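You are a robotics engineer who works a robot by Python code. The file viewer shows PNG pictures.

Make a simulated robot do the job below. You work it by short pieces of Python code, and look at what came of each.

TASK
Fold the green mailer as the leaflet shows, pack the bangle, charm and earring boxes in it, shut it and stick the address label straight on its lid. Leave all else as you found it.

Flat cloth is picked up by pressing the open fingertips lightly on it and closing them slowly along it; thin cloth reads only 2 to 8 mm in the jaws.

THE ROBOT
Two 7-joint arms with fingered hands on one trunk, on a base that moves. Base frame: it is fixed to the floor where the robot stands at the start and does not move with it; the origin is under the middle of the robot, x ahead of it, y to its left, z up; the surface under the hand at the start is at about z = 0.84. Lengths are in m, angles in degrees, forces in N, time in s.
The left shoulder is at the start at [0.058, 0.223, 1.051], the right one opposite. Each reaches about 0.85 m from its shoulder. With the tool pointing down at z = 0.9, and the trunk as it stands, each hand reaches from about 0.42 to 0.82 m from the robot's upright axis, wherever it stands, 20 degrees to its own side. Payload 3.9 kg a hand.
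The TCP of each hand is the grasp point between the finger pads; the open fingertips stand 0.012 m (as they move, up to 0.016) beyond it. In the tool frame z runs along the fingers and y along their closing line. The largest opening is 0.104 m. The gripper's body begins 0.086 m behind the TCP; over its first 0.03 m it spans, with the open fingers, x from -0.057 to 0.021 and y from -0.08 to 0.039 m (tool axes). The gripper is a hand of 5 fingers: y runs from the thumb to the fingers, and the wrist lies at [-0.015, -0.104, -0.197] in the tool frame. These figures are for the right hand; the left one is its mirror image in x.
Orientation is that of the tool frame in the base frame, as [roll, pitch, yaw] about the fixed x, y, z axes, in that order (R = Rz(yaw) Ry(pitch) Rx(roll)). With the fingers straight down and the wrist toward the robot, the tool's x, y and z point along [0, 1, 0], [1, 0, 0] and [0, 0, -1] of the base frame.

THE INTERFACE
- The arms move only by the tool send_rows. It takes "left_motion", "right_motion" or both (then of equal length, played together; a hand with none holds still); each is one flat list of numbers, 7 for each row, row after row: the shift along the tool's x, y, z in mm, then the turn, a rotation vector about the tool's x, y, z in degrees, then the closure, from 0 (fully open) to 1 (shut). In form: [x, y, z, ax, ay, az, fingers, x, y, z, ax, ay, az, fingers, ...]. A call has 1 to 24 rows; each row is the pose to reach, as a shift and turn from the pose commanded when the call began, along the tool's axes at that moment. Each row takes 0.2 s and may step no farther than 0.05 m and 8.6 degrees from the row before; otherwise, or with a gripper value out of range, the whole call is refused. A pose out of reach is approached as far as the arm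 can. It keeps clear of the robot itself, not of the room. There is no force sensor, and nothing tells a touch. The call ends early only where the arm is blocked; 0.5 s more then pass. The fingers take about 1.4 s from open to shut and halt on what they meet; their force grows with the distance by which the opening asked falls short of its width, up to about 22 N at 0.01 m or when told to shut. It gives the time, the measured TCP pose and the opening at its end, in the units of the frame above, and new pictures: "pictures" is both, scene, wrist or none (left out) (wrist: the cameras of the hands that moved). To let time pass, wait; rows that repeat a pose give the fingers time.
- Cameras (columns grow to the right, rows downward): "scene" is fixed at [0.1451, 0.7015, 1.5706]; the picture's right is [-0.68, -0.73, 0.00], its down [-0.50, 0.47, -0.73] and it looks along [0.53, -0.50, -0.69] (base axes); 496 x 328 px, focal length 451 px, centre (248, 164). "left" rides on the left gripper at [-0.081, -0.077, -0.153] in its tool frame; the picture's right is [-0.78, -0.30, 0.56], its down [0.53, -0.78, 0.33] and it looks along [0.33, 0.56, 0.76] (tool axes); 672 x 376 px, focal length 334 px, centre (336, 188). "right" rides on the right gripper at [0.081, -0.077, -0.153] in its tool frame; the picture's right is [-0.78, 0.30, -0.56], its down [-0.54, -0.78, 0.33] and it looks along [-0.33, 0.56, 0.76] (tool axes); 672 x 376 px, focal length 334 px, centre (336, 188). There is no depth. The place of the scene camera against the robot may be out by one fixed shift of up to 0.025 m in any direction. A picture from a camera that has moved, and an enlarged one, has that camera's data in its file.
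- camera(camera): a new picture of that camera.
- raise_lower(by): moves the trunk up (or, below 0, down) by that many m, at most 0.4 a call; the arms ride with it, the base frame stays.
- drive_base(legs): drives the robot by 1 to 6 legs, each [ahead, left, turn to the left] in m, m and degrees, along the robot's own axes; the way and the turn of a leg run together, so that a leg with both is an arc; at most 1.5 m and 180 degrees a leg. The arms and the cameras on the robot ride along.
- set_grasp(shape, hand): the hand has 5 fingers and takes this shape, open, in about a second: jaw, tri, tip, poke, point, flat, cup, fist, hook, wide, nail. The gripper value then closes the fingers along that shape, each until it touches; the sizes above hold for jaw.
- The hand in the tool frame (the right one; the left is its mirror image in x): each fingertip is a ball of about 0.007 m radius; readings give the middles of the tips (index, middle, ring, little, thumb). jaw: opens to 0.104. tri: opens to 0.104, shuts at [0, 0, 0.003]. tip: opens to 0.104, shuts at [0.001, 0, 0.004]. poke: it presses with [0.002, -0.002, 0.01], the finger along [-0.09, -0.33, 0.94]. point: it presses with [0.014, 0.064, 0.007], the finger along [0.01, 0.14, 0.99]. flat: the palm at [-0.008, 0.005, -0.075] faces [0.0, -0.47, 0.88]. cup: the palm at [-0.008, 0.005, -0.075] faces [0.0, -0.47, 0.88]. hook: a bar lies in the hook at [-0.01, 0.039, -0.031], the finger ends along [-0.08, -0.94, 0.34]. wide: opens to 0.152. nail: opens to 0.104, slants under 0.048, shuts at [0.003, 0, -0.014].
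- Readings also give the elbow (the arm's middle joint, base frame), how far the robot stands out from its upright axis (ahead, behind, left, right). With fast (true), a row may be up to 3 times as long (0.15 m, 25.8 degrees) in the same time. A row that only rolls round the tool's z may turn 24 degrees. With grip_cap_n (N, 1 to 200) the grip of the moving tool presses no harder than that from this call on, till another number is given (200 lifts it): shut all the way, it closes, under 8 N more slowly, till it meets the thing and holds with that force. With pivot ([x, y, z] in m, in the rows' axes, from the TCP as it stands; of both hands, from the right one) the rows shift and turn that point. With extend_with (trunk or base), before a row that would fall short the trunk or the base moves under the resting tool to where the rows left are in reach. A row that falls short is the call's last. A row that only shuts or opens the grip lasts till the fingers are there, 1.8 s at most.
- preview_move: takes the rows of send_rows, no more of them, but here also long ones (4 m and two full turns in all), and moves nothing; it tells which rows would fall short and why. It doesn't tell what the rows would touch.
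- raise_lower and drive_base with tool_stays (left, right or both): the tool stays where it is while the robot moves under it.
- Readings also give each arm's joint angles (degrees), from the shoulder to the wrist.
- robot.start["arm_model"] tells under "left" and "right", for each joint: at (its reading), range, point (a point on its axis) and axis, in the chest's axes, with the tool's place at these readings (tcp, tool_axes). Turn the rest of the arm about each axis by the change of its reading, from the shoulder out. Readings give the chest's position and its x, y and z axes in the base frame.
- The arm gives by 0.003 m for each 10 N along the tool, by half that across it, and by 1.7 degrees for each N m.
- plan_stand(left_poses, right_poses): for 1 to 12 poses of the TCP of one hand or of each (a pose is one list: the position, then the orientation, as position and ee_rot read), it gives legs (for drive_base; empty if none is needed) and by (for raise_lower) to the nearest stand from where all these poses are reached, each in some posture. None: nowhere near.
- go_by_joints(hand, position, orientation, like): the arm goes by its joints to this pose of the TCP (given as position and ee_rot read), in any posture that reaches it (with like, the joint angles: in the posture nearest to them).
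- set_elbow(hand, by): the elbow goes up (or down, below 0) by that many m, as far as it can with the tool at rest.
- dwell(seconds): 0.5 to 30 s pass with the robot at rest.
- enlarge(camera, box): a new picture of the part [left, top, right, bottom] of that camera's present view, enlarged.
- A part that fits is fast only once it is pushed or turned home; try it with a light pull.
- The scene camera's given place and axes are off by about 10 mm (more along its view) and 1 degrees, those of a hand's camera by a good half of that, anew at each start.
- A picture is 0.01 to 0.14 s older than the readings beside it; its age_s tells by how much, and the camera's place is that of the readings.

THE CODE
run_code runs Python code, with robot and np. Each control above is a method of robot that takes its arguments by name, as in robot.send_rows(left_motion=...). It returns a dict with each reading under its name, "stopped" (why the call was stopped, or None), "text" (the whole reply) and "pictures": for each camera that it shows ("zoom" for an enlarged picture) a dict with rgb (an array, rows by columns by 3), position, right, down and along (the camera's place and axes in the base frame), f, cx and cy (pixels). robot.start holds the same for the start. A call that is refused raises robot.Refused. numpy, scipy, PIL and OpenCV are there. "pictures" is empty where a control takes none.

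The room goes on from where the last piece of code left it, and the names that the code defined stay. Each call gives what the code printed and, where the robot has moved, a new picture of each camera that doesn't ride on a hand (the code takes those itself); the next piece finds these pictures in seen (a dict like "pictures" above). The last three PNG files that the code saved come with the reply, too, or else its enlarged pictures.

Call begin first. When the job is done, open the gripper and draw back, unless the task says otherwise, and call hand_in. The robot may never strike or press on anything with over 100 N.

Request:
begin()

```text
The code runs in /workdir/runs/start0.
clock: 0.0
left_position: [0.3804, 0.2823, 1.0722]
left_ee_rot: [-179.9, 0.1, 89.9]
left_width: 0.1039
left_shape: jaw
left_fingertips: [[-0.0057, 0.0579, 0.0035], [0.0111, 0.0587, 0.0032], [0.0283, 0.0603, 0.0001], [0.043, 0.0571, -0.0183], [0.0002, -0.0592, 0.0023]]
left_joint angles: [98.7, 63.4, -35.3, 127.2, 88.6, -115.2, 55.7]
left_elbow: [0.2168, 0.511, 1.0652]
right_position: [0.4334, -0.0456, 1.0325]
right_ee_rot: [-179.9, 0.1, 89.9]
right_width: 0.1038
right_shape: jaw
right_fingertips: [[0.0064, 0.0579, 0.003], [-0.0104, 0.0595, 0.0035], [-0.0287, 0.0596, -0.0002], [-0.0431, 0.0565, -0.0187], [-0.0001, -0.0593, 0.0014]]
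right_joint angles: [113.3, 25.4, -67.9, 117.1, -104.3, 109.3, -94.7]
right_elbow: [0.3516, -0.3503, 1.1319]
trunk travel left (down, up): [-0.175, 0.216]
robot x, y, heading: [-0.0088, 0.0038, -0.1]
stands out: [0.511, 0.424, 0.591, 0.415]
chest position: [0.0187, 0.0004, 1.0569]
chest axes: [[0.9858, -0.0002, -0.168], [0.0, 1.0, -0.0011], [0.168, 0.0011, 0.9858]]
at 0 s; pictures: scene
```

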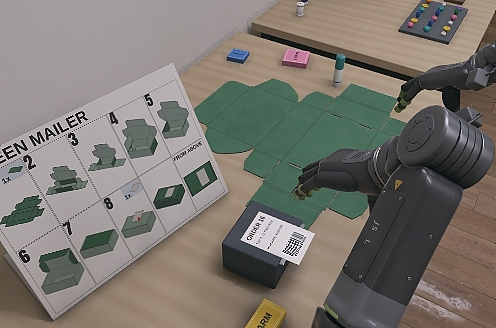

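```python
import numpy as np, cv2, time
from PIL import Image
print(robot.start.keys())
print(robot.start['text'] if 'text' in robot.start else '')
print(robot.start['arm_model'])
def save(p,name,scale=1):
    im=Image.fromarray(p['rgb'])
    if scale!=1: im=im.resize((int(im.width*scale),int(im.height*scale)),Image.LANCZOS)
    im.save(name)
r=robot.enlarge(camera='scene',box=[0,55,240,328]); p=r['pictures']['zoom']; print(p['rgb'].shape); save(p,'a.png')
r=robot.camera(camera='left'); save(r['pictures']['left'],'b.png',1.5)
r=robot.camera(camera='right'); save(r['pictures']['right'],'c.png',1.5)
print(r['text'])
```

```text
dict_keys(['stopped', 'text', 'clock', 'left_position', 'left_ee_rot', 'left_width', 'left_shape', 'left_fingertips', 'left_joint angles', 'left_elbow', 'right_position', 'right_ee_rot', 'right_width', 'right_shape', 'right_fingertips', 'right_joint angles', 'right_elbow', 'trunk travel left (down, up)', 'robot x, y, heading', 'stands out', 'chest position', 'chest axes', 'pictures', 'arm_model'])
clock: 0.0
left_position: [0.3804, 0.2823, 1.0722]
left_ee_rot: [-179.9, 0.1, 89.9]
left_width: 0.1039
left_shape: jaw
left_fingertips: [[-0.0057, 0.0579, 0.0035], [0.0111, 0.0587, 0.0032], [0.0283, 0.0603, 0.0001], [0.043, 0.0571, -0.0183], [0.0002, -0.0592, 0.0023]]
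left_joint angles: [98.7, 63.4, -35.3, 127.2, 88.6, -115.2, 55.7]
left_elbow: [0.2168, 0.511, 1.0652]
right_position: [0.4334, -0.0456, 1.0325]
right_ee_rot: [-179.9, 0.1, 89.9]
right_width: 0.1038
right_shape: jaw
right_fingertips: [[0.0064, 0.0579, 0.003], [-0.0104, 0.0595, 0.0035], [-0.0287, 0.0596, -0.0002], [-0.0431, 0.0565, -0.0187], [-0.0001, -0.0593, 0.0014]]
right_joint angles: [113.3, 25.4, -67.9, 117.1, -104.3, 109.3, -94.7]
right_elbow: [0.3516, -0.3503, 1.1319]
trunk travel left (down, up): [-0.175, 0.216]
robot x, y, heading: [-0.0088, 0.0038, -0.1]
stands out: [0.511, 0.424, 0.591, 0.415]
chest position: [0.0187, 0.0004, 1.0569]
chest axes: [[0.9858, -0.0002, -0.168], [0.0, 1.0, -0.0011], [0.168, 0.0011, 0.9858]]
{'left': {'at': [98.66, 63.44, -35.28, 127.24, 88.65, -115.22, 55.66], 'range': [[-66.0, 170.0], [-23.0, 147.0], [-147.0, 147.0], [2.0, 144.0], [-164.0, 164.0], [-115.0, 115.0], [-172.0, 172.0]], 'point': [[0.0383, 0.1523, 0.0006], [0.0383, 0.2218, 0.0007], [0.0817, 0.3098, 0.0075], [0.1907, 0.5097, 0.041], [0.2064, 0.4485, 0.117], [0.2147, 0.2947, 0.2533], [0.2547, 0.2948, 0.2155]], 'axis': [[0.0002, -1.0, -0.0011], [-0.1521, -0.0011, 0.9884], [-0.4418, -0.8945, -0.069], [0.8096, -0.3643, -0.4602], [-0.0404, 0.7476, -0.6629], [-0.5663, -0.5638, -0.6013], [-0.7276, -0.0009, 0.686]], 'slides': [False, False, False, False, False, False, False], 'tcp': [0.3508, 0.2799, 0.0764], 'tool_axes': [[-0.0003, 1.0, 0.0009], [0.9858, 0.0002, 0.1682], [0.1682, 0.001, -0.9858]]}, 'right': {'at': [113.26, 25.35, -67.93, 117.13, -104.27, 109.3, -94.69], 'range': [[-66.0, 170.0], [-23.0, 147.0], [-147.0, 147.0], [2.0, 144.0], [-164.0, 164.0], [-115.0, 115.0], [-172.0, 172.0]], 'point': [[0.0384, -0.1547, 0.0003], [0.0384, -0.2243, 0.0002], [0.1199, -0.2664, 0.0353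], [0.3145, -0.3479, 0.1274], [0.3132, -0.2569, 0.1659], [0.2748, -0.0635, 0.2245], [0.3148, -0.0635, 0.1867]], 'axis': [[0.0002, -1.0, -0.0011], [0.3963, 0.0011, -0.9181], [0.8298, -0.4285, 0.3577], [-0.5149, -0.3405, 0.7867], [-0.1868, 0.9402, 0.2847], [-0.6839, 0.0836, -0.7247], [0.7273, 0.0007, -0.6863]], 'slides': [False, False, False, False, False, False, False], 'tcp': [0.4108, -0.0483, 0.0476], 'tool_axes': [[0.0007, 1.0, 0.0019], [0.9858, -0.001, 0.1678], [0.1678, 0.0017, -0.9858]]}}
(328, 496, 3)
taken
at 0 s; pictures: a.png, b.png, c.png
```

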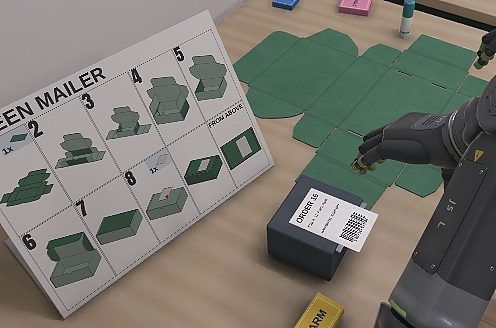

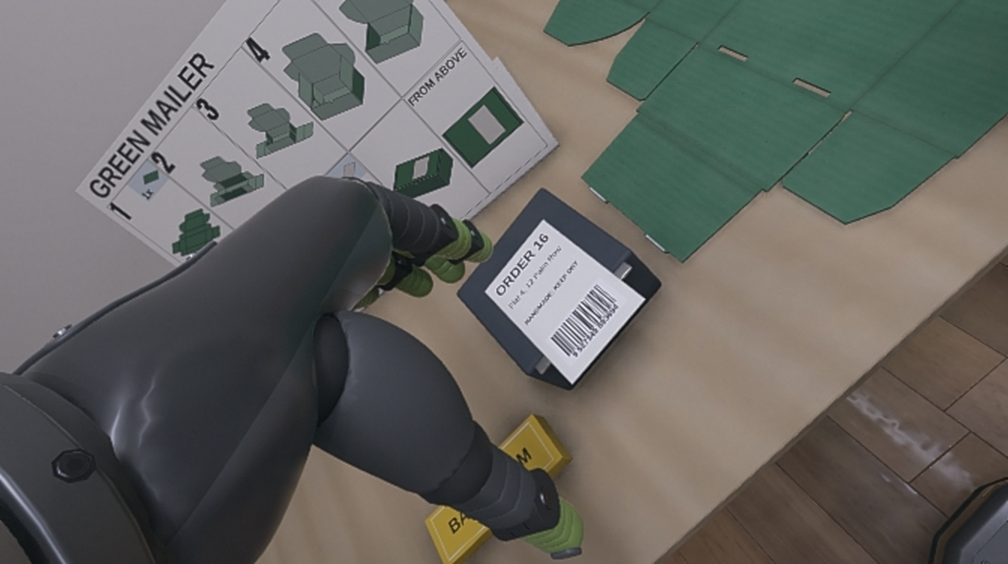

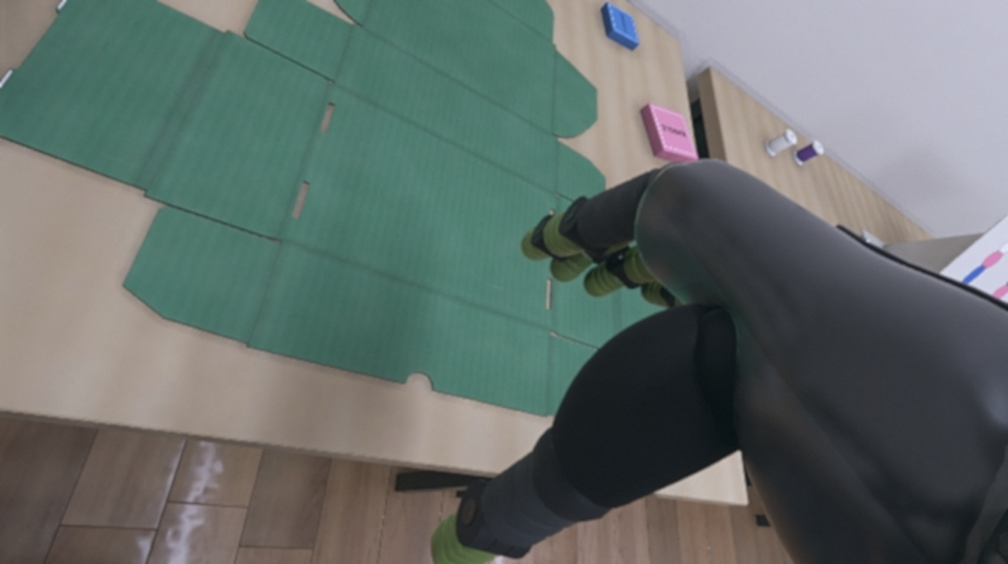

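```python
def zoom(cam,box):
    return robot.enlarge(camera=cam,box=[int(b) for b in box])['pictures']['zoom']
def tile(ims,cols):
    h=max(i.shape[0] for i in ims); w=max(i.shape[1] for i in ims)
    rows=(len(ims)+cols-1)//cols
    out=np.zeros((rows*h,cols*w,3),np.uint8)
    for k,i in enumerate(ims):
        out[(k//cols)*h:(k//cols)*h+i.shape[0],(k%cols)*w:(k%cols)*w+i.shape[1]]=i
    return out
ims=[zoom('scene',b)['rgb'] for b in ([0,155,100,240],[30,135,130,215],[100,95,200,175],[10,220,120,310])]
Image.fromarray(tile(ims,2)).resize((1488,984),Image.LANCZOS).save('a.png')
ims=[zoom('scene',b)['rgb'] for b in ([60,190,160,270],[130,145,230,225],[220,40,320,100],[220,190,330,290])]
Image.fromarray(tile(ims,2)).resize((1488,984),Image.LANCZOS).save('b.png')
ims=[zoom('left',b)['rgb'] for b in ([70,90,190,180],[130,50,250,130],[170,0,310,85],[240,40,370,140])]
Image.fromarray(tile(ims,2)).save('c.png')
```

```text
at 0 s; pictures: a.png, b.png, c.png
```

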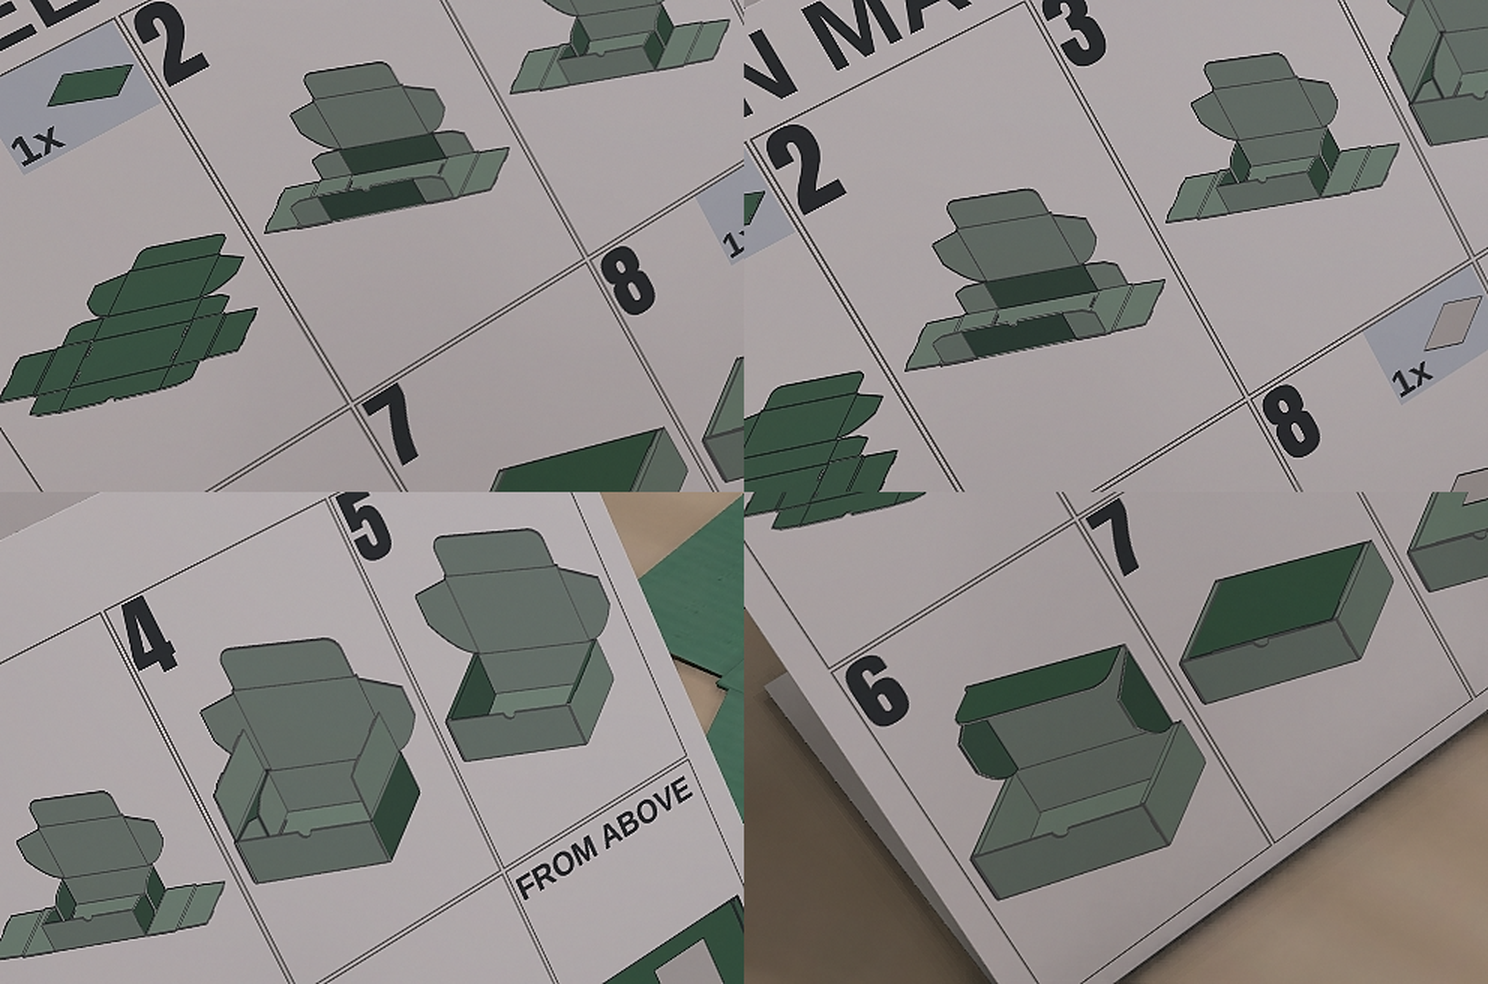

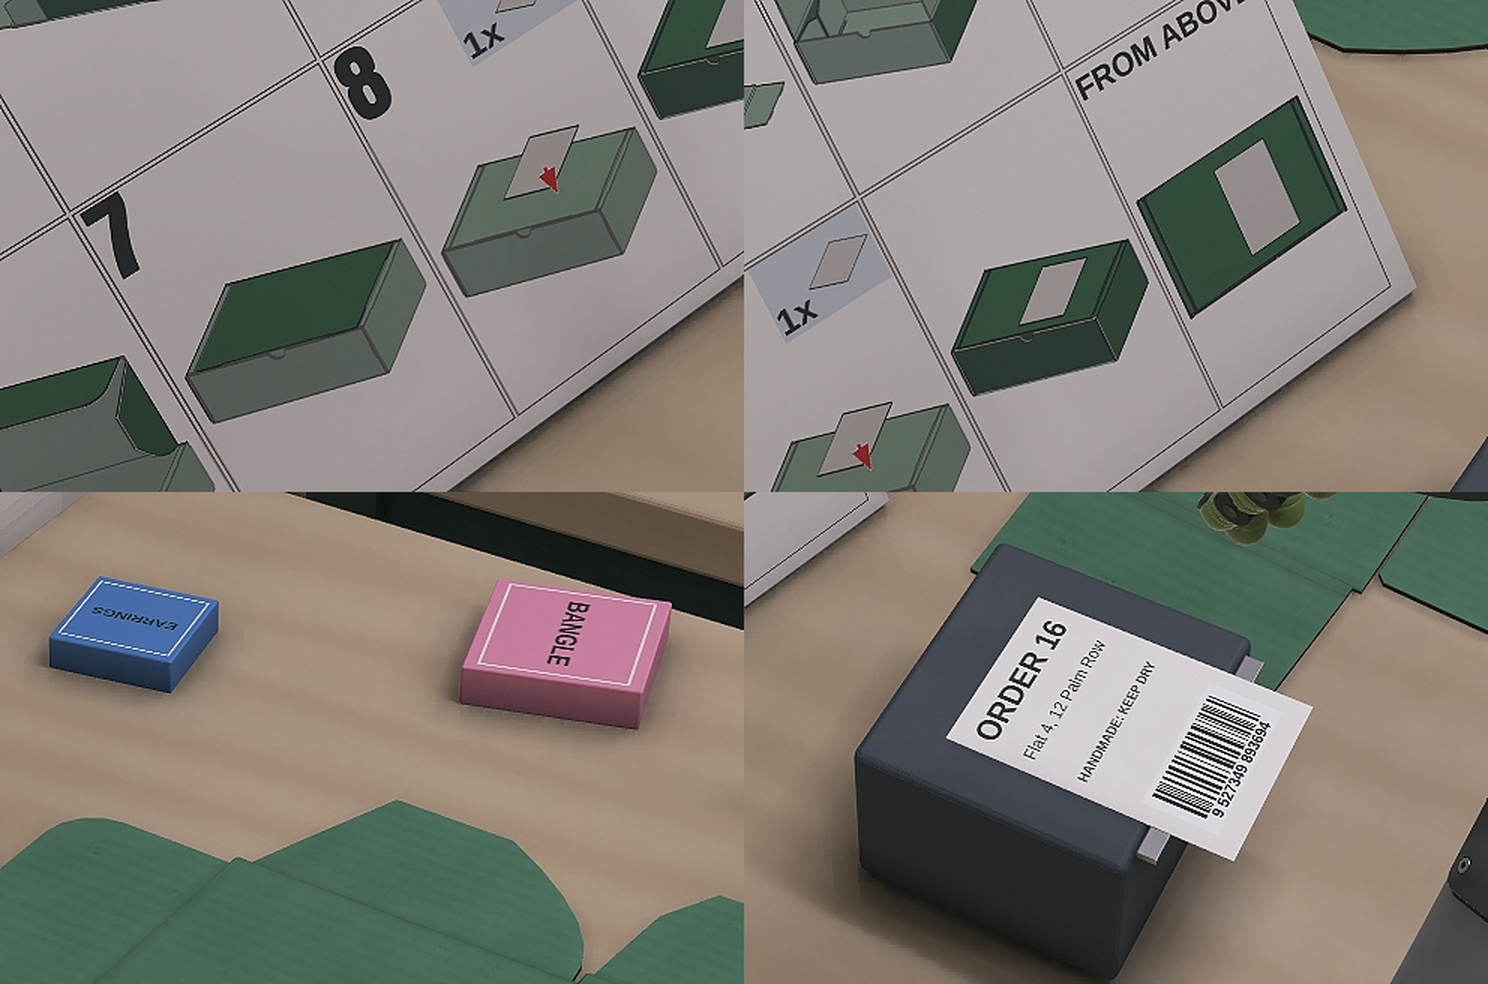

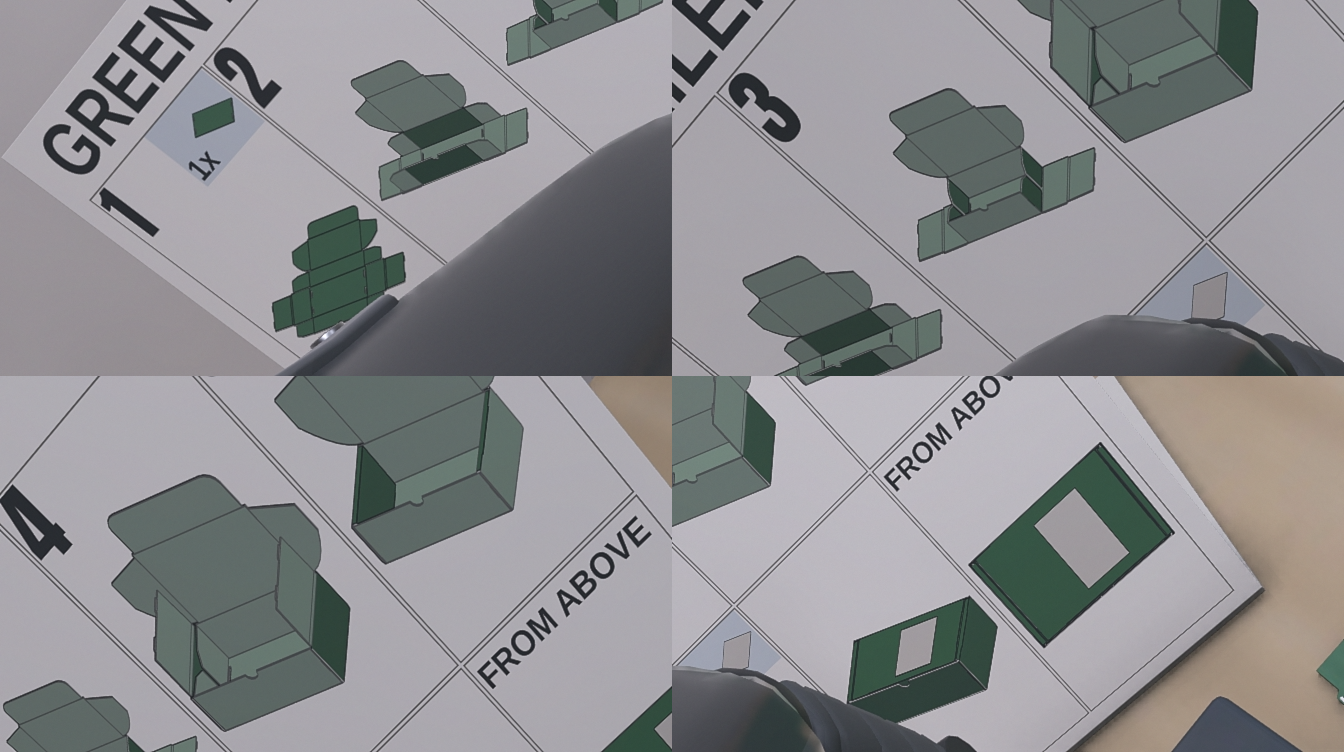

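```python
lib = r'''
import numpy as np, cv2, time
from PIL import Image, ImageDraw
from scipy.spatial.transform import Rotation as Rot, Slerp
np.set_printoptions(precision=4,suppress=True,linewidth=160)
A=lambda *a: np.array(a,float) if len(a)>1 else np.array(a[0],float)
def unit(v): v=np.array(v,float); return v/np.linalg.norm(v)
def rpy2R(e): return Rot.from_euler('xyz',e,degrees=True).as_matrix()
def R2rpy(R): return Rot.from_matrix(R).as_euler('xyz',degrees=True)
def Rax(ax,deg): return Rot.from_rotvec(unit(ax)*np.radians(deg)).as_matrix()
Rx=lambda d:Rax([1,0,0],d); Ry=lambda d:Rax([0,1,0],d); Rz=lambda d:Rax([0,0,1],d)
R0=np.array([[0,1,0],[1,0,0],[0,0,-1.]])
def proj(p,P):
    P=np.array(P,float); d=P-np.array(p['position'])
    z=d@np.array(p['along'])
    return np.stack([p['cx']+p['f']*(d@np.array(p['right']))/z,p['cy']+p['f']*(d@np.array(p['down']))/z],-1)
def ray(p,u,v):
    d=np.array(p['along'])+(u-p['cx'])/p['f']*np.array(p['right'])+(v-p['cy'])/p['f']*np.array(p['down'])
    return np.array(p['position'],float),d/np.linalg.norm(d)
def onz(p,u,v,z):
    o,d=ray(p,u,v); return o+d*(z-o[2])/d[2]
def onplane(p,u,v,P0,n):
    o,d=ray(p,u,v); return o+d*((np.array(P0)-o)@n)/(d@n)
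def tri(obs):
    M=np.zeros((3,3));b=np.zeros(3);rs=[]
    for p,u,v in obs:
        o,d=ray(p,u,v);Q=np.eye(3)-np.outer(d,d);M+=Q;b+=Q@o;rs.append((o,Q))
    X=np.linalg.solve(M,b)
    return X,[round(float(np.linalg.norm(Q@(X-o))),4) for o,Q in rs]
def ortho(p,z,x0,x1,y0,y1,res=0.001,grid=0.05):
    xs=np.arange(x1,x0,-res);ys=np.arange(y1,y0,-res)
    X,Y=np.meshgrid(xs,ys,indexing='ij')
    P=np.stack([X,Y,np.full_like(X,z)],-1)
    uv=(proj(p,P)-0.5).astype(np.float32)
    uv[((P-np.array(p['position']))@np.array(p['along']))<0.01]=-100
    im=cv2.remap(p['rgb'],uv[...,0],uv[...,1],cv2.INTER_CUBIC)
    if grid:
        im=np.ascontiguousarray(im)
        for x in np.arange(np.ceil(x0/grid)*grid,x1,grid):
            r=int(round((x1-x)/res));cv2.putText(im,'%.2f'%x,(0,r-2),0,0.4,(255,255,0),1)
            for y in np.arange(np.ceil(y0/grid)*grid,y1,grid):
                c=int(round((y1-y)/res));cv2.drawMarker(im,(c,r),(255,255,0),0,7,1)
        for y in np.arange(np.ceil(y0/grid)*grid,y1,grid):
            c=int(round((y1-y)/res));cv2.putText(im,'%.2f'%y,(c-14,12),0,0.4,(255,255,0),1)
    return im
def sv(im,name,scale=1):
    if isinstance(im,dict): im=im['rgb']
    im=Image.fromarray(im)
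    if scale!=1: im=im.resize((int(im.width*scale),int(im.height*scale)),Image.LANCZOS)
    im.save(name)
def tile(ims,cols):
    ims=[i['rgb'] if isinstance(i,dict) else i for i in ims]
    h=max(i.shape[0] for i in ims); w=max(i.shape[1] for i in ims)
    rows=(len(ims)+cols-1)//cols
    out=np.zeros((rows*h,cols*w,3),np.uint8)
    for k,i in enumerate(ims):
        out[(k//cols)*h:(k//cols)*h+i.shape[0],(k%cols)*w:(k%cols)*w+i.shape[1]]=i
    return out
def zoom(cam,box): return robot.enlarge(camera=cam,box=[int(round(b)) for b in box])['pictures']['zoom']
def cam(c): return robot.camera(camera=c)['pictures'][c]
'''
open('lib1.py','w').write(lib); exec(lib)
S0=cam('scene');L0=cam('left');R0p=cam('right')
for p in (S0,L0,R0p): print({k:v for k,v in p.items() if k!='rgb'})
sv(ortho(S0,0.84,0.25,1.0,-0.5,0.7),'a.png');sv(ortho(L0,0.84,0.25,1.0,-0.5,0.7),'b.png');sv(ortho(R0p,0.84,0.25,1.0,-0.5,0.7),'c.png')
```

```text
{'position': array([0.1451, 0.7015, 1.5706]), 'right': array([-0.6819, -0.7314,  0.    ]), 'down': array([-0.5019,  0.4679, -0.7274]), 'along': array([ 0.5321, -0.4961, -0.6862]), 'f': 450.6, 'cx': 248.0, 'cy': 164.0, 'age_s': 0.058}
{'position': array([0.3045, 0.2018, 1.2258]), 'right': array([-0.2974, -0.776 , -0.5563]), 'down': array([-0.7768,  0.5354, -0.3316]), 'along': array([ 0.5551,  0.3334, -0.762 ]), 'f': 334.5, 'cx': 336.0, 'cy': 188.0, 'age_s': 0.028}
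{'position': array([0.359 , 0.0358, 1.1858]), 'right': array([ 0.2971, -0.7753,  0.5574]), 'down': array([-0.7777, -0.5351, -0.3298]), 'along': array([ 0.554 , -0.3355, -0.762 ]), 'f': 334.5, 'cx': 336.0, 'cy': 188.0, 'age_s': 0.048}
at 0 s; pictures: a.png, b.png, c.png
```

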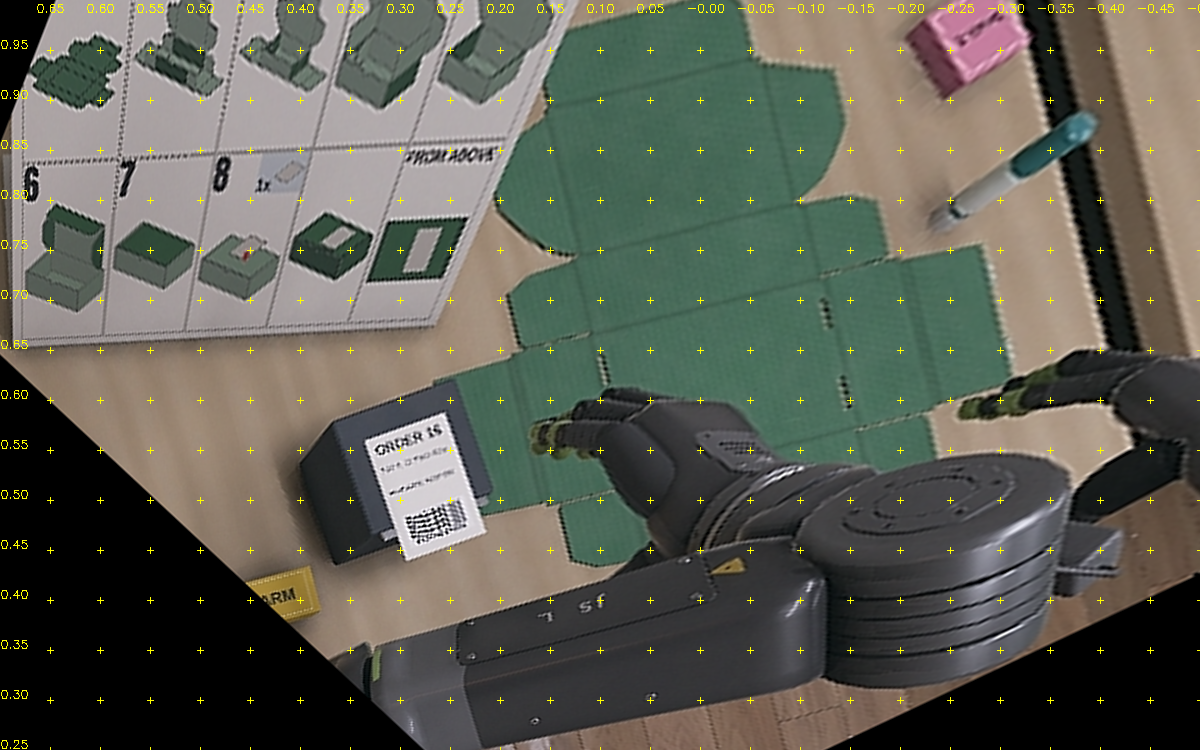

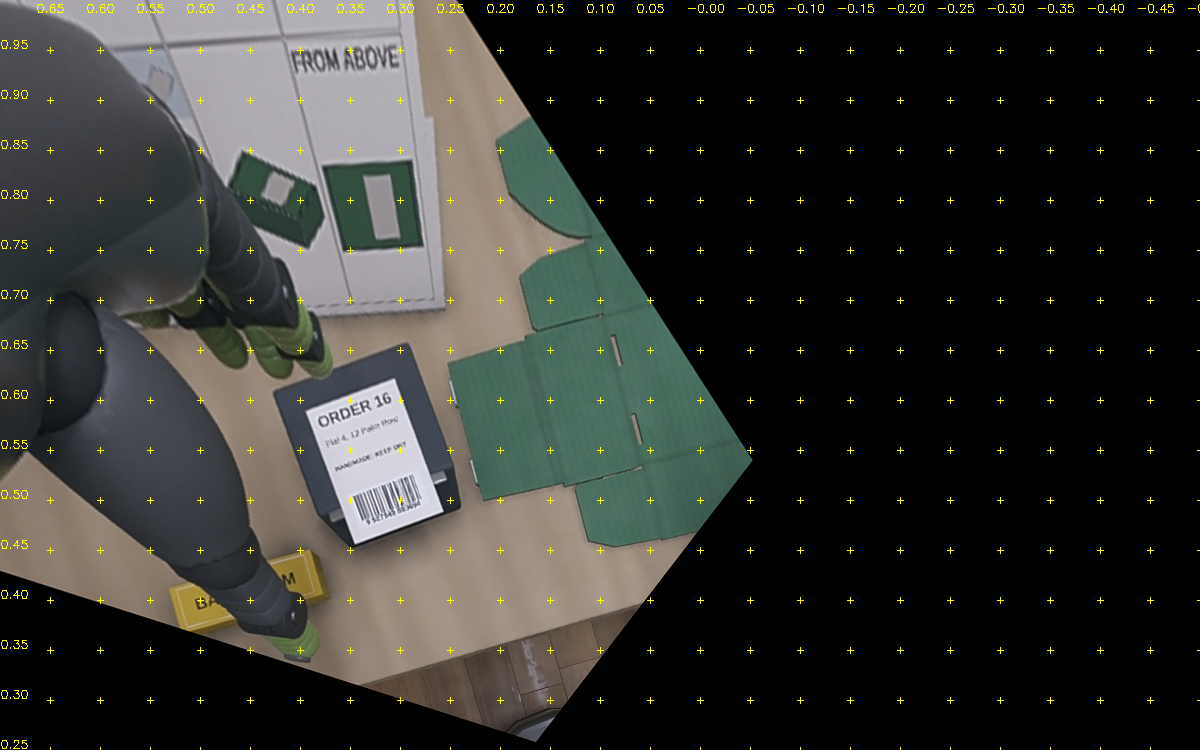

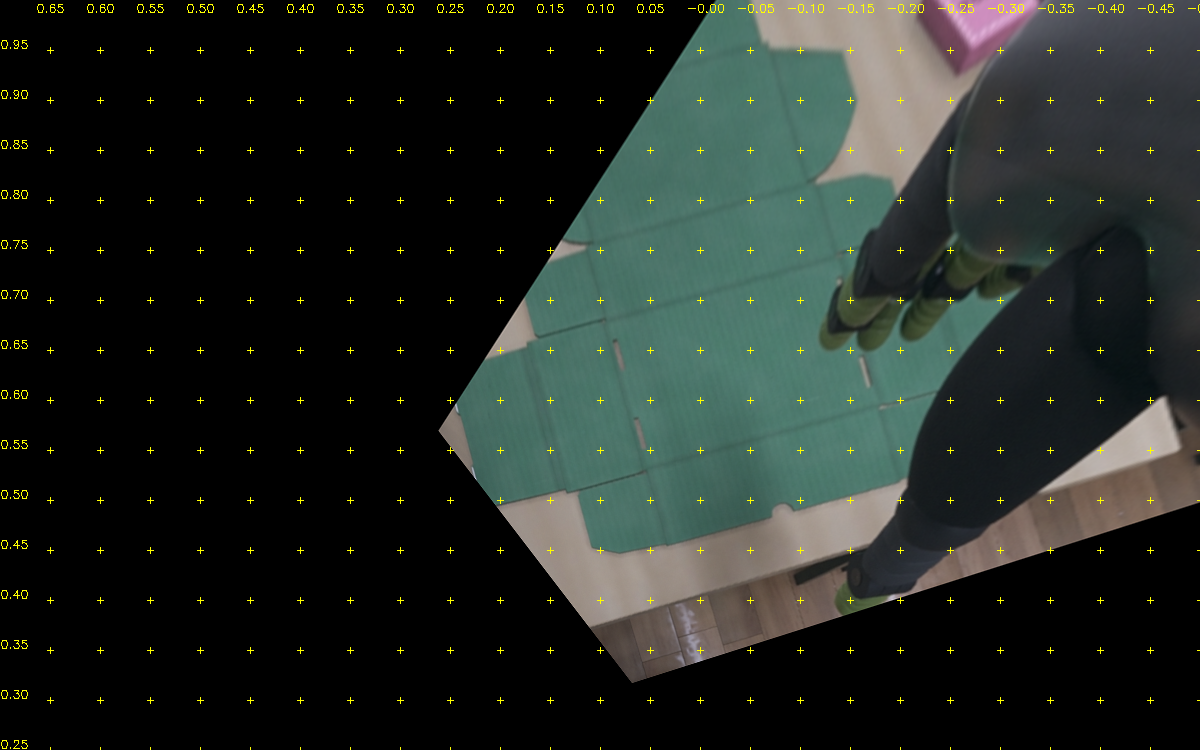

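```python
lib2 = r'''
TH=16.0
RT=Rz(-TH)   # base -> table frame
ST={}
cmd={}
grip={'left':0.,'right':0.}
def upd(r):
    for k,v in r.items():
        if k not in('pictures','text'): ST[k]=v
    return r
def meas(h): return RT@np.array(ST[h+'_position']),RT@rpy2R(ST[h+'_ee_rot'])
def sync(h=None):
    for k in ([h] if h else ['left','right']): cmd[k]=meas(k)
def tips(h):
    p,R=meas(h); return p+np.array(ST[h+'_fingertips'])@R.T
def T(p):
    q=dict(p)
    for k in('position','right','down','along'): q[k]=RT@np.array(p[k])
    return q
CAL={}
def fixcam(p,c):
    q=T(p); q['cam']=c; q['raw']={k:q[k].copy() for k in('position','right','down','along')}
    if c!='scene': q['tool']=meas(c)
    if c in CAL:
        dp,dr=CAL[c]; Rc=np.stack([q['right'],q['down'],q['along']],1)
        q['position']=q['position']+Rc@dp; Rc=Rc@Rot.from_rotvec(dr).as_matrix()
        q['right'],q['down'],q['along']=Rc.T
    return q
def zoom(c,box): return fixcam(robot.enlarge(camera=c,box=[int(round(b)) for b in box])['pictures']['zoom'],c)
def cam(c): return fixcam(robot.camera(camera=c)['pictures'][c],c)
def ang(Ra,Rb): return np.degrees(np.linalg.norm(Rot.from_matrix(Ra.T@Rb).as_rotvec()))
def interp(a,b,s):
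    rv=Rot.from_matrix(a[1].T@b[1]).as_rotvec()
    return (a[0]+(b[0]-a[0])*s, a[1]@Rot.from_rotvec(rv*s).as_matrix(), a[2]+(b[2]-a[2])*s)
def status(hs=('left','right')):
    for h in hs:
        p,R=meas(h); e=p-cmd[h][0]
        print(h,'p',p,'err mm',np.round(e*1000,1),'ang %.1f'%ang(R,cmd[h][1]),'w',ST[h+'_width'],'q',ST[h+'_joint angles'])
def mkrows(left,right,step,astep):
    W={'left':left,'right':right}; hs=[h for h in W if W[h] is not None]
    for h in hs:
        if isinstance(W[h],tuple): W[h]=[W[h]]
    n=max(len(W[h]) for h in hs)
    cur={h:(cmd[h][0],cmd[h][1],grip[h]) for h in hs}; rows={h:[] for h in hs}
    for i in range(n):
        tg={}
        for h in hs:
            w=W[h][min(i,len(W[h])-1)]
            tg[h]=(cur[h][0] if w[0] is None else np.array(w[0],float), cur[h][1] if len(w)<2 or w[1] is None else w[1], cur[h][2] if len(w)<3 or w[2] is None else w[2])
        k=max(max(np.linalg.norm(tg[h][0]-cur[h][0])/step,ang(tg[h][1],cur[h][1])/astep) for h in hs); k=max(1,int(np.ceil(k-1e-6)))
        for j in range(1,k+1):
            for h in hs: rows[h].append(interp(cur[h],tg[h],j/k))
        cur=tg
    return rows
def flat(h,rs):
    p0,Rr=cmd[h]; out=[]
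    for p,R,g in rs: out+=list(Rr.T@(p-p0)*1000)+list(np.degrees(Rot.from_matrix(Rr.T@R).as_rotvec()))+[min(1,max(0,g))]
    return [float(x) for x in out]
def move(left=None,right=None,step=0.03,astep=7,quiet=False,**kw):
    rows=mkrows(left,right,step,astep); hs=list(rows); n=len(rows[hs[0]]); i=0
    while i<n:
        j=min(n,i+20)
        r=upd(robot.send_rows(**{h+'_motion':flat(h,rows[h][i:j]) for h in hs},**kw))
        for h in hs: cmd[h]=rows[h][j-1][:2]; grip[h]=rows[h][j-1][2]
        if r['stopped']:
            print('STOPPED',r['stopped']); status(hs)
            for h in hs: sync(h)
            return False
        i=j
    if not quiet: status(hs)
    return True
def preview(left=None,right=None):
    rows=mkrows(left,right,1,60); hs=list(rows)
    r=robot.preview_move(**{h+'_motion':flat(h,rows[h]) for h in hs}); print(r['text']); return r
def shape(h,s):
    r=upd(robot.set_grasp(shape=s,hand=h)); grip[h]=0.; 
    if r['stopped']: print(r['stopped'])
    return r
def goj(h,p,R,like=None):
    kw={} if like is None else {'like':[float(x) for x in like]}
    r=upd(robot.go_by_joints(hand=h,position=[float(x) for x in RT.T@np.array(p)],orientation=[float(x) for x in R2rpy(RT.T@R)],**kw))
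    if r['stopped']: print('STOPPED',r['stopped']); sync(h)
    else: cmd[h]=(np.array(p,float),R)
    status([h]); return r
def basepose():
    x,y,t=ST['robot x, y, heading']; return np.append((RT@A(x,y,0))[:2],t-TH)
def driveto(u,v,t=0,**kw):
    b=basepose(); d=Rz(-b[2])@A(u-b[0],v-b[1],0); dt=t-b[2]
    if abs(dt)>3: legs=[[0,0,float(dt)]]; d=Rz(-t)@A(u-b[0],v-b[1],0); legs+=[[float(d[0]),float(d[1]),0]]
    else: legs=[[float(d[0]),float(d[1]),float(dt)]]
    r=upd(robot.drive_base(legs=legs,**kw)); sync(); print('base',basepose(),r['stopped']); return r
def trunk(by,**kw):
    r=upd(robot.raise_lower(by=float(by),**kw)); sync(); print('chest',ST['chest position'],ST['trunk travel left (down, up)'],r['stopped']); return r
'''
open('lib2.py','w').write(lib2); exec(lib2)
upd(robot.start); sync(); status()
S0=fixcam(S0,'scene');L0=fixcam(L0,'left');R0p=fixcam(R0p,'right')
r=upd(robot.drive_base(legs=[[0.03,-0.2,0],[0,0,16]])); sync(); print(r['text']); print(basepose()); status()
L1=cam('left');R1=cam('right'); sv(L1,'a.png',1.5); sv(R1,'b.png',1.5)
```

```text
left p [0.4435 0.1665 1.0722] err mm [0. 0. 0.] ang 0.0 w 0.1039 q [98.7, 63.4, -35.3, 127.2, 88.6, -115.2, 55.7]
right p [ 0.404  -0.1633  1.0325] err mm [0. 0. 0.] ang 0.0 w 0.1038 q [113.3, 25.4, -67.9, 117.1, -104.3, 109.3, -94.7]
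clock: 2.6
left_position: [0.3203, 0.175, 1.0722]
left_ee_rot: [-180.0, 0.1, 105.8]
left_width: 0.1039
left_shape: jaw
left_fingertips: [[-0.0057, 0.0579, 0.0035], [0.0111, 0.0587, 0.0032], [0.0283, 0.0603, 0.0001], [0.043, 0.0571, -0.0183], [0.0002, -0.0592, 0.0023]]
left_joint angles: [98.7, 63.3, -35.3, 127.2, 88.7, -115.3, 55.7]
left_elbow: [0.0977, 0.3489, 1.0653]
right_position: [0.4603, -0.1252, 1.0337]
right_ee_rot: [-179.8, 0.2, 105.7]
right_width: 0.1038
right_shape: jaw
right_fingertips: [[0.0064, 0.0579, 0.003], [-0.0104, 0.0595, 0.0035], [-0.0287, 0.0596, -0.0002], [-0.0431, 0.0565, -0.0187], [-0.0001, -0.0593, 0.0014]]
right_joint angles: [113.3, 25.4, -67.9, 117.1, -104.2, 109.3, -94.8]
right_elbow: [0.4595, -0.4371, 1.1281]
trunk travel left (down, up): [-0.175, 0.216]
robot x, y, heading: [0.0321, -0.2003, 15.9]
stands out: [0.511, 0.424, 0.59, 0.416]
chest position: [0.0492, -0.193, 1.0578]
chest axes: [[0.9485, 0.2686, -0.1682], [-0.2726, 0.9621, -0.0006], [0.1617, 0.0465, 0.9858]]
[-0.0244 -0.2014 -0.1   ]
left p [0.3561 0.0799 1.0722] err mm [0. 0. 0.] ang 0.0 w 0.1039 q [98.7, 63.3, -35.3, 127.2, 88.7, -115.3, 55.7]
right p [ 0.408  -0.2472  1.0337] err mm [0. 0. 0.] ang 0.0 w 0.1038 q [113.3, 25.4, -67.9, 117.1, -104.2, 109.3, -94.8]
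at 3 s; pictures: scene, a.png, b.png
```

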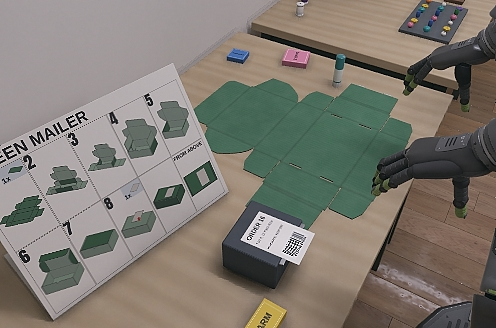

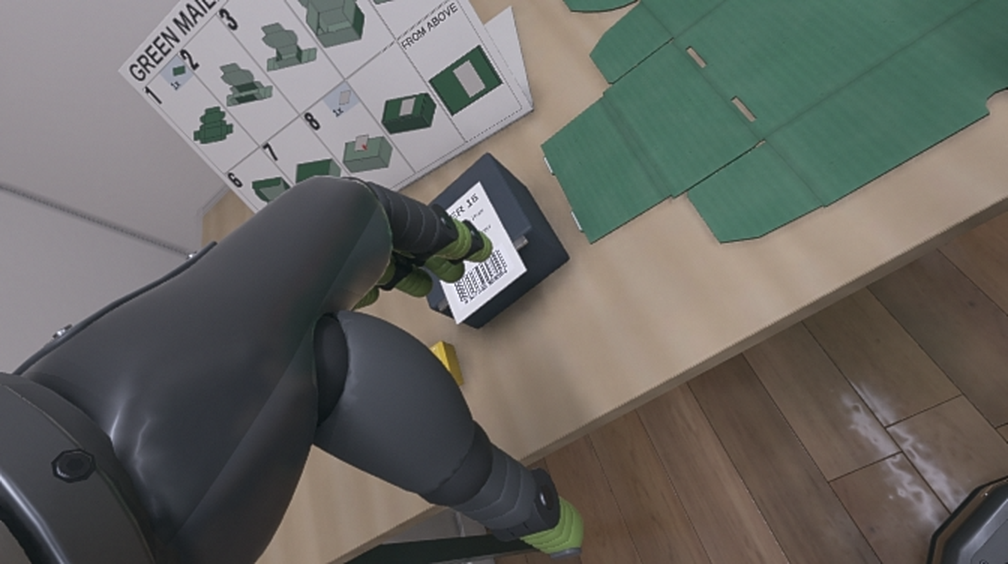

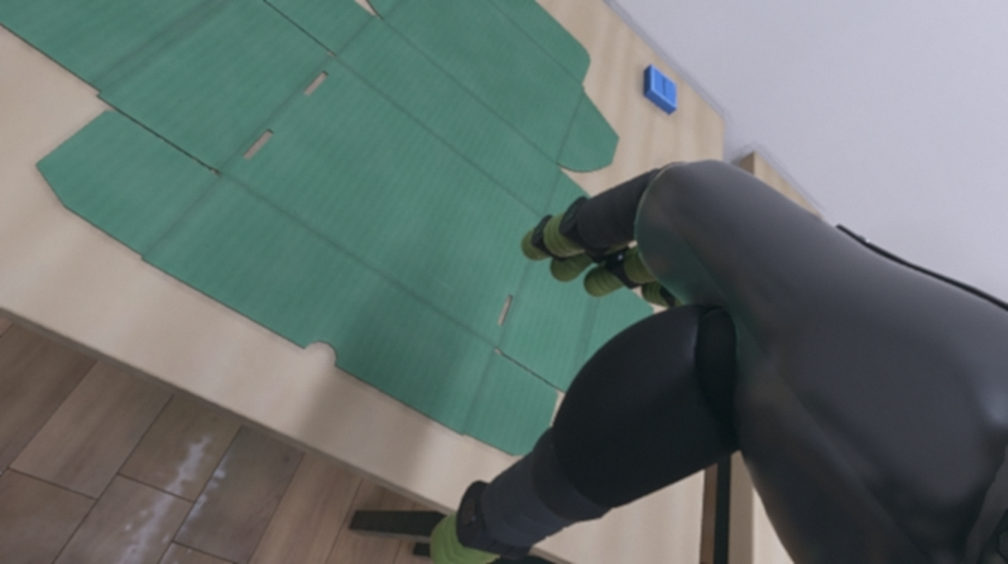

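```python
lib3 = r'''
from scipy.optimize import least_squares
AM=robot.start['arm_model']
def chest(): return RT@np.array(ST['chest position']),RT@np.array(ST['chest axes']).T
def fk(h,q,ch=None,pts=False):
    m=AM[h]; cp,cR=ch if ch is not None else chest()
    R=np.eye(3);t=np.zeros(3);P=[]
    for i in range(7):
        pt=np.array(m['point'][i]); P.append(cp+cR@(R@pt+t))
        Ri=Rax(m['axis'][i],q[i]-m['at'][i]); t=t+R@(pt-Ri@pt); R=R@Ri
    p=cp+cR@(R@np.array(m['tcp'])+t); Rr=cR@R@np.array(m['tool_axes']).T
    return (p,Rr,np.array(P)) if pts else (p,Rr)
def ik(h,p,R,q0=None,ch=None,w=0.0002):
    rg=np.array(AM[h]['range']); q0=np.clip(np.array(ST[h+'_joint angles'] if q0 is None else q0,float),rg[:,0]+1.1,rg[:,1]-1.1)
    def f(q):
        pp,RR=fk(h,q,ch); return np.concatenate([(pp-p)*10,Rot.from_matrix(RR.T@R).as_rotvec()*2,(q-q0)*w])
    s=least_squares(f,q0,bounds=(rg[:,0]+1,rg[:,1]-1),max_nfev=60)
    pp,RR=fk(h,s.x,ch); return s.x,np.linalg.norm(pp-p),ang(RR,R)
def mirR(R): M=np.diag([1,-1,1.]); return M@R@np.diag([-1,1,1.])
CAMT={}
'''
open('lib3.py','w').write(lib3); exec(lib3)
for h in ('left','right'):
    p,R,P=fk(h,ST[h+'_joint angles'],pts=True); print(p-meas(h)[0],ang(R,meas(h)[1])); print(P); print((P-p)@R)
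for h,p in (('left',L1),('right',R1)):
    tp,tR=p['tool']; CAMT[h]=(tR.T@(p['position']-tp),tR.T@np.stack([p['right'],p['down'],p['along']],1)); print(CAMT[h])
views={'left':[L0,L1],'right':[R0p,R1]}
move(left=(A(0.55,0.0,1.12),Rz(-25)@R0),right=(A(0.55,-0.42,1.12),Rz(25)@R0))
L2=cam('left');R2=cam('right'); views['left'].append(L2);views['right'].append(R2); sv(L2,'a.png',1.5); sv(R2,'b.png',1.5)
```

```text
[-0.0025 -0.0008  0.0018] 0.1489616183116164
[[ 0.0324 -0.0469  1.0519]
 [ 0.0327  0.0226  1.0519]
 [ 0.0771  0.1103  1.0513]
 [ 0.1913  0.3096  1.0659]
 [ 0.2192  0.2483  1.1383]
 [ 0.2495  0.0945  1.2714]
 [ 0.2825  0.0944  1.2274]]
[[-0.1274 -0.3206  0.0225]
 [-0.0579 -0.3207  0.0225]
 [ 0.03   -0.2766  0.0231]
 [ 0.2298 -0.1633  0.0084]
 [ 0.1687 -0.1352 -0.0641]
 [ 0.015  -0.1044 -0.1973]
 [ 0.0151 -0.0713 -0.1533]]
[-0.001  -0.0018  0.0023] 0.29960363889690106
[[ 0.0315 -0.3539  1.0517]
 [ 0.0313 -0.4235  1.0517]
 [ 0.1173 -0.4659  1.0726]
 [ 0.3243 -0.5482  1.1309]
 [ 0.3299 -0.4573  1.1691]
 [ 0.3027 -0.2638  1.2333]
 [ 0.3357 -0.2639  1.1893]]
[[-0.1061 -0.3751 -0.0154]
 [-0.1757 -0.3751 -0.0154]
 [-0.2178 -0.2889 -0.0365]
 [-0.2994 -0.0817 -0.095 ]
 [-0.2084 -0.0764 -0.1331]
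 [-0.0149 -0.1044 -0.1972]
 [-0.015  -0.0713 -0.1533]]
(array([-0.0814, -0.0766, -0.1531]), array([[-0.7753,  0.5352,  0.3354],
       [-0.2969, -0.7774,  0.5545],
       [ 0.5575,  0.3304,  0.7617]]))
(array([ 0.0797, -0.0755, -0.153 ]), array([[-0.7773, -0.5338, -0.3329],
       [ 0.2962, -0.7774,  0.5549],
       [-0.5549,  0.3327,  0.7623]]))
left p [ 0.5487 -0.0003  1.1196] err mm [-1.3 -0.3 -0.4] ang 0.0 w 0.1039 q [112.7, 38.6, -57.8, 81.4, 82.1, -96.0, 17.4]
right p [ 0.5495 -0.4223  1.1207] err mm [-0.5 -2.3  0.7] ang 0.1 w 0.1037 q [117.7, 42.2, -65.9, 80.2, -92.1, 91.6, -165.2]
at 5 s; pictures: scene, a.png, b.png
```

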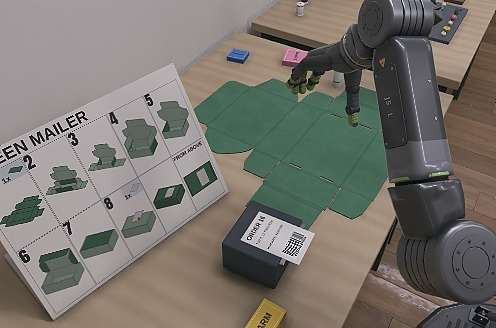

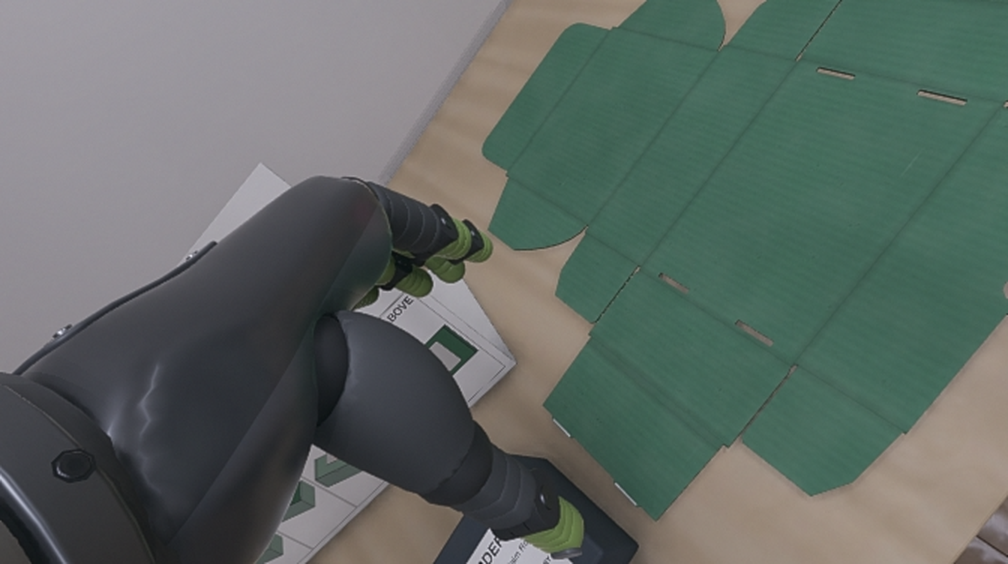

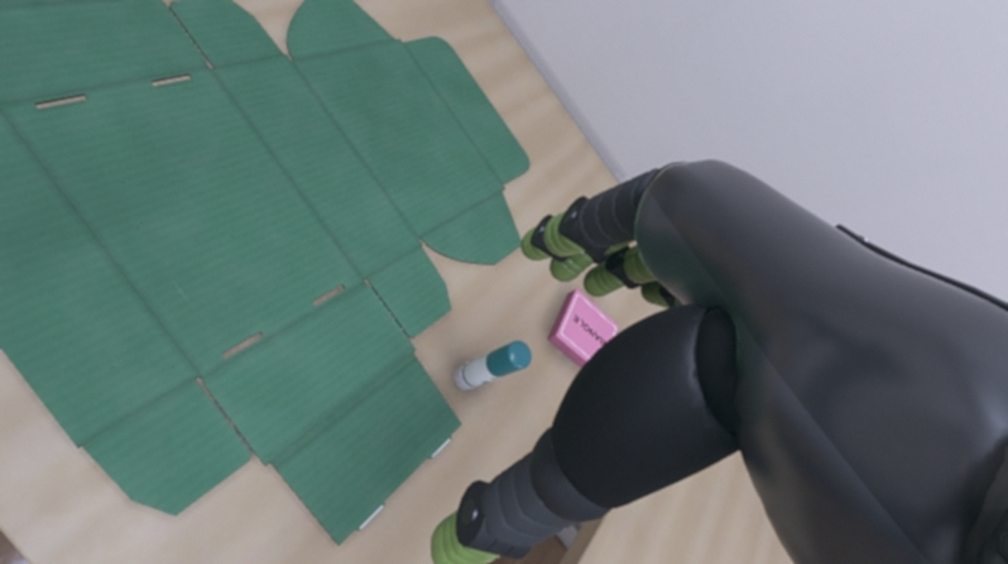

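```python
def hires(c,k=3):
    W,H=(496,328) if c=='scene' else (672,376)
    base=cam(c); big=np.zeros((H*k,W*k,3),np.uint8)
    vv,uu=np.mgrid[0:H*k,0:W*k]; u=(uu+0.5)/k; v=(vv+0.5)/k
    D=base['along']+((u-base['cx'])/base['f'])[...,None]*base['right']+((v-base['cy'])/base['f'])[...,None]*base['down']
    for i in range(k):
        for j in range(k):
            z=zoom(c,[max(0,W*j/k-2),max(0,H*i/k-2),min(W,W*(j+1)/k+2),min(H,H*(i+1)/k+2)])
            sl=(slice(H*i,H*(i+1)),slice(W*j,W*(j+1)))
            uv=(proj(z,z['position']+D[sl])-0.5).astype(np.float32)
            big[sl]=cv2.remap(z['rgb'],uv[...,0],uv[...,1],cv2.INTER_LINEAR,borderMode=cv2.BORDER_REPLICATE)
    q=dict(base); q['rgb']=big; q['f']=base['f']*k; q['cx']=base['cx']*k; q['cy']=base['cy']*k
    return q
t=time.time()
z=zoom('left',[400,100,568,194]); print({k:v for k,v in z.items() if k not in('rgb','raw','tool')}); print({k:v for k,v in L2.items() if k not in('rgb','raw','tool')})
HL=[hires('left')];HR=[hires('right')]; print(time.time()-t)
sv(ortho(HL[0],0.843,0.38,1.0,-0.6,0.2,res=0.0005),'a.png');sv(ortho(HR[0],0.843,0.38,1.0,-0.6,0.2,res=0.0005),'b.png')
```

```text
{'position': array([ 0.4463, -0.0416,  1.2731]), 'right': array([-0.596 , -0.5793, -0.5562]), 'down': array([-0.4795,  0.8122, -0.3321]), 'along': array([ 0.644 ,  0.0688, -0.7619]), 'f': 1338.1, 'cx': -256.0, 'cy': 352.0, 'age_s': 0.024, 'cam': 'left'}
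{'position': array([ 0.4463, -0.0416,  1.2731]), 'right': array([-0.596 , -0.5793, -0.5562]), 'down': array([-0.4795,  0.8122, -0.3321]), 'along': array([ 0.644 ,  0.0688, -0.7619]), 'f': 334.5, 'cx': 336.0, 'cy': 188.0, 'age_s': 0.024, 'cam': 'left'}
16.510347843170166
at 5 s; pictures: a.png, b.png
```

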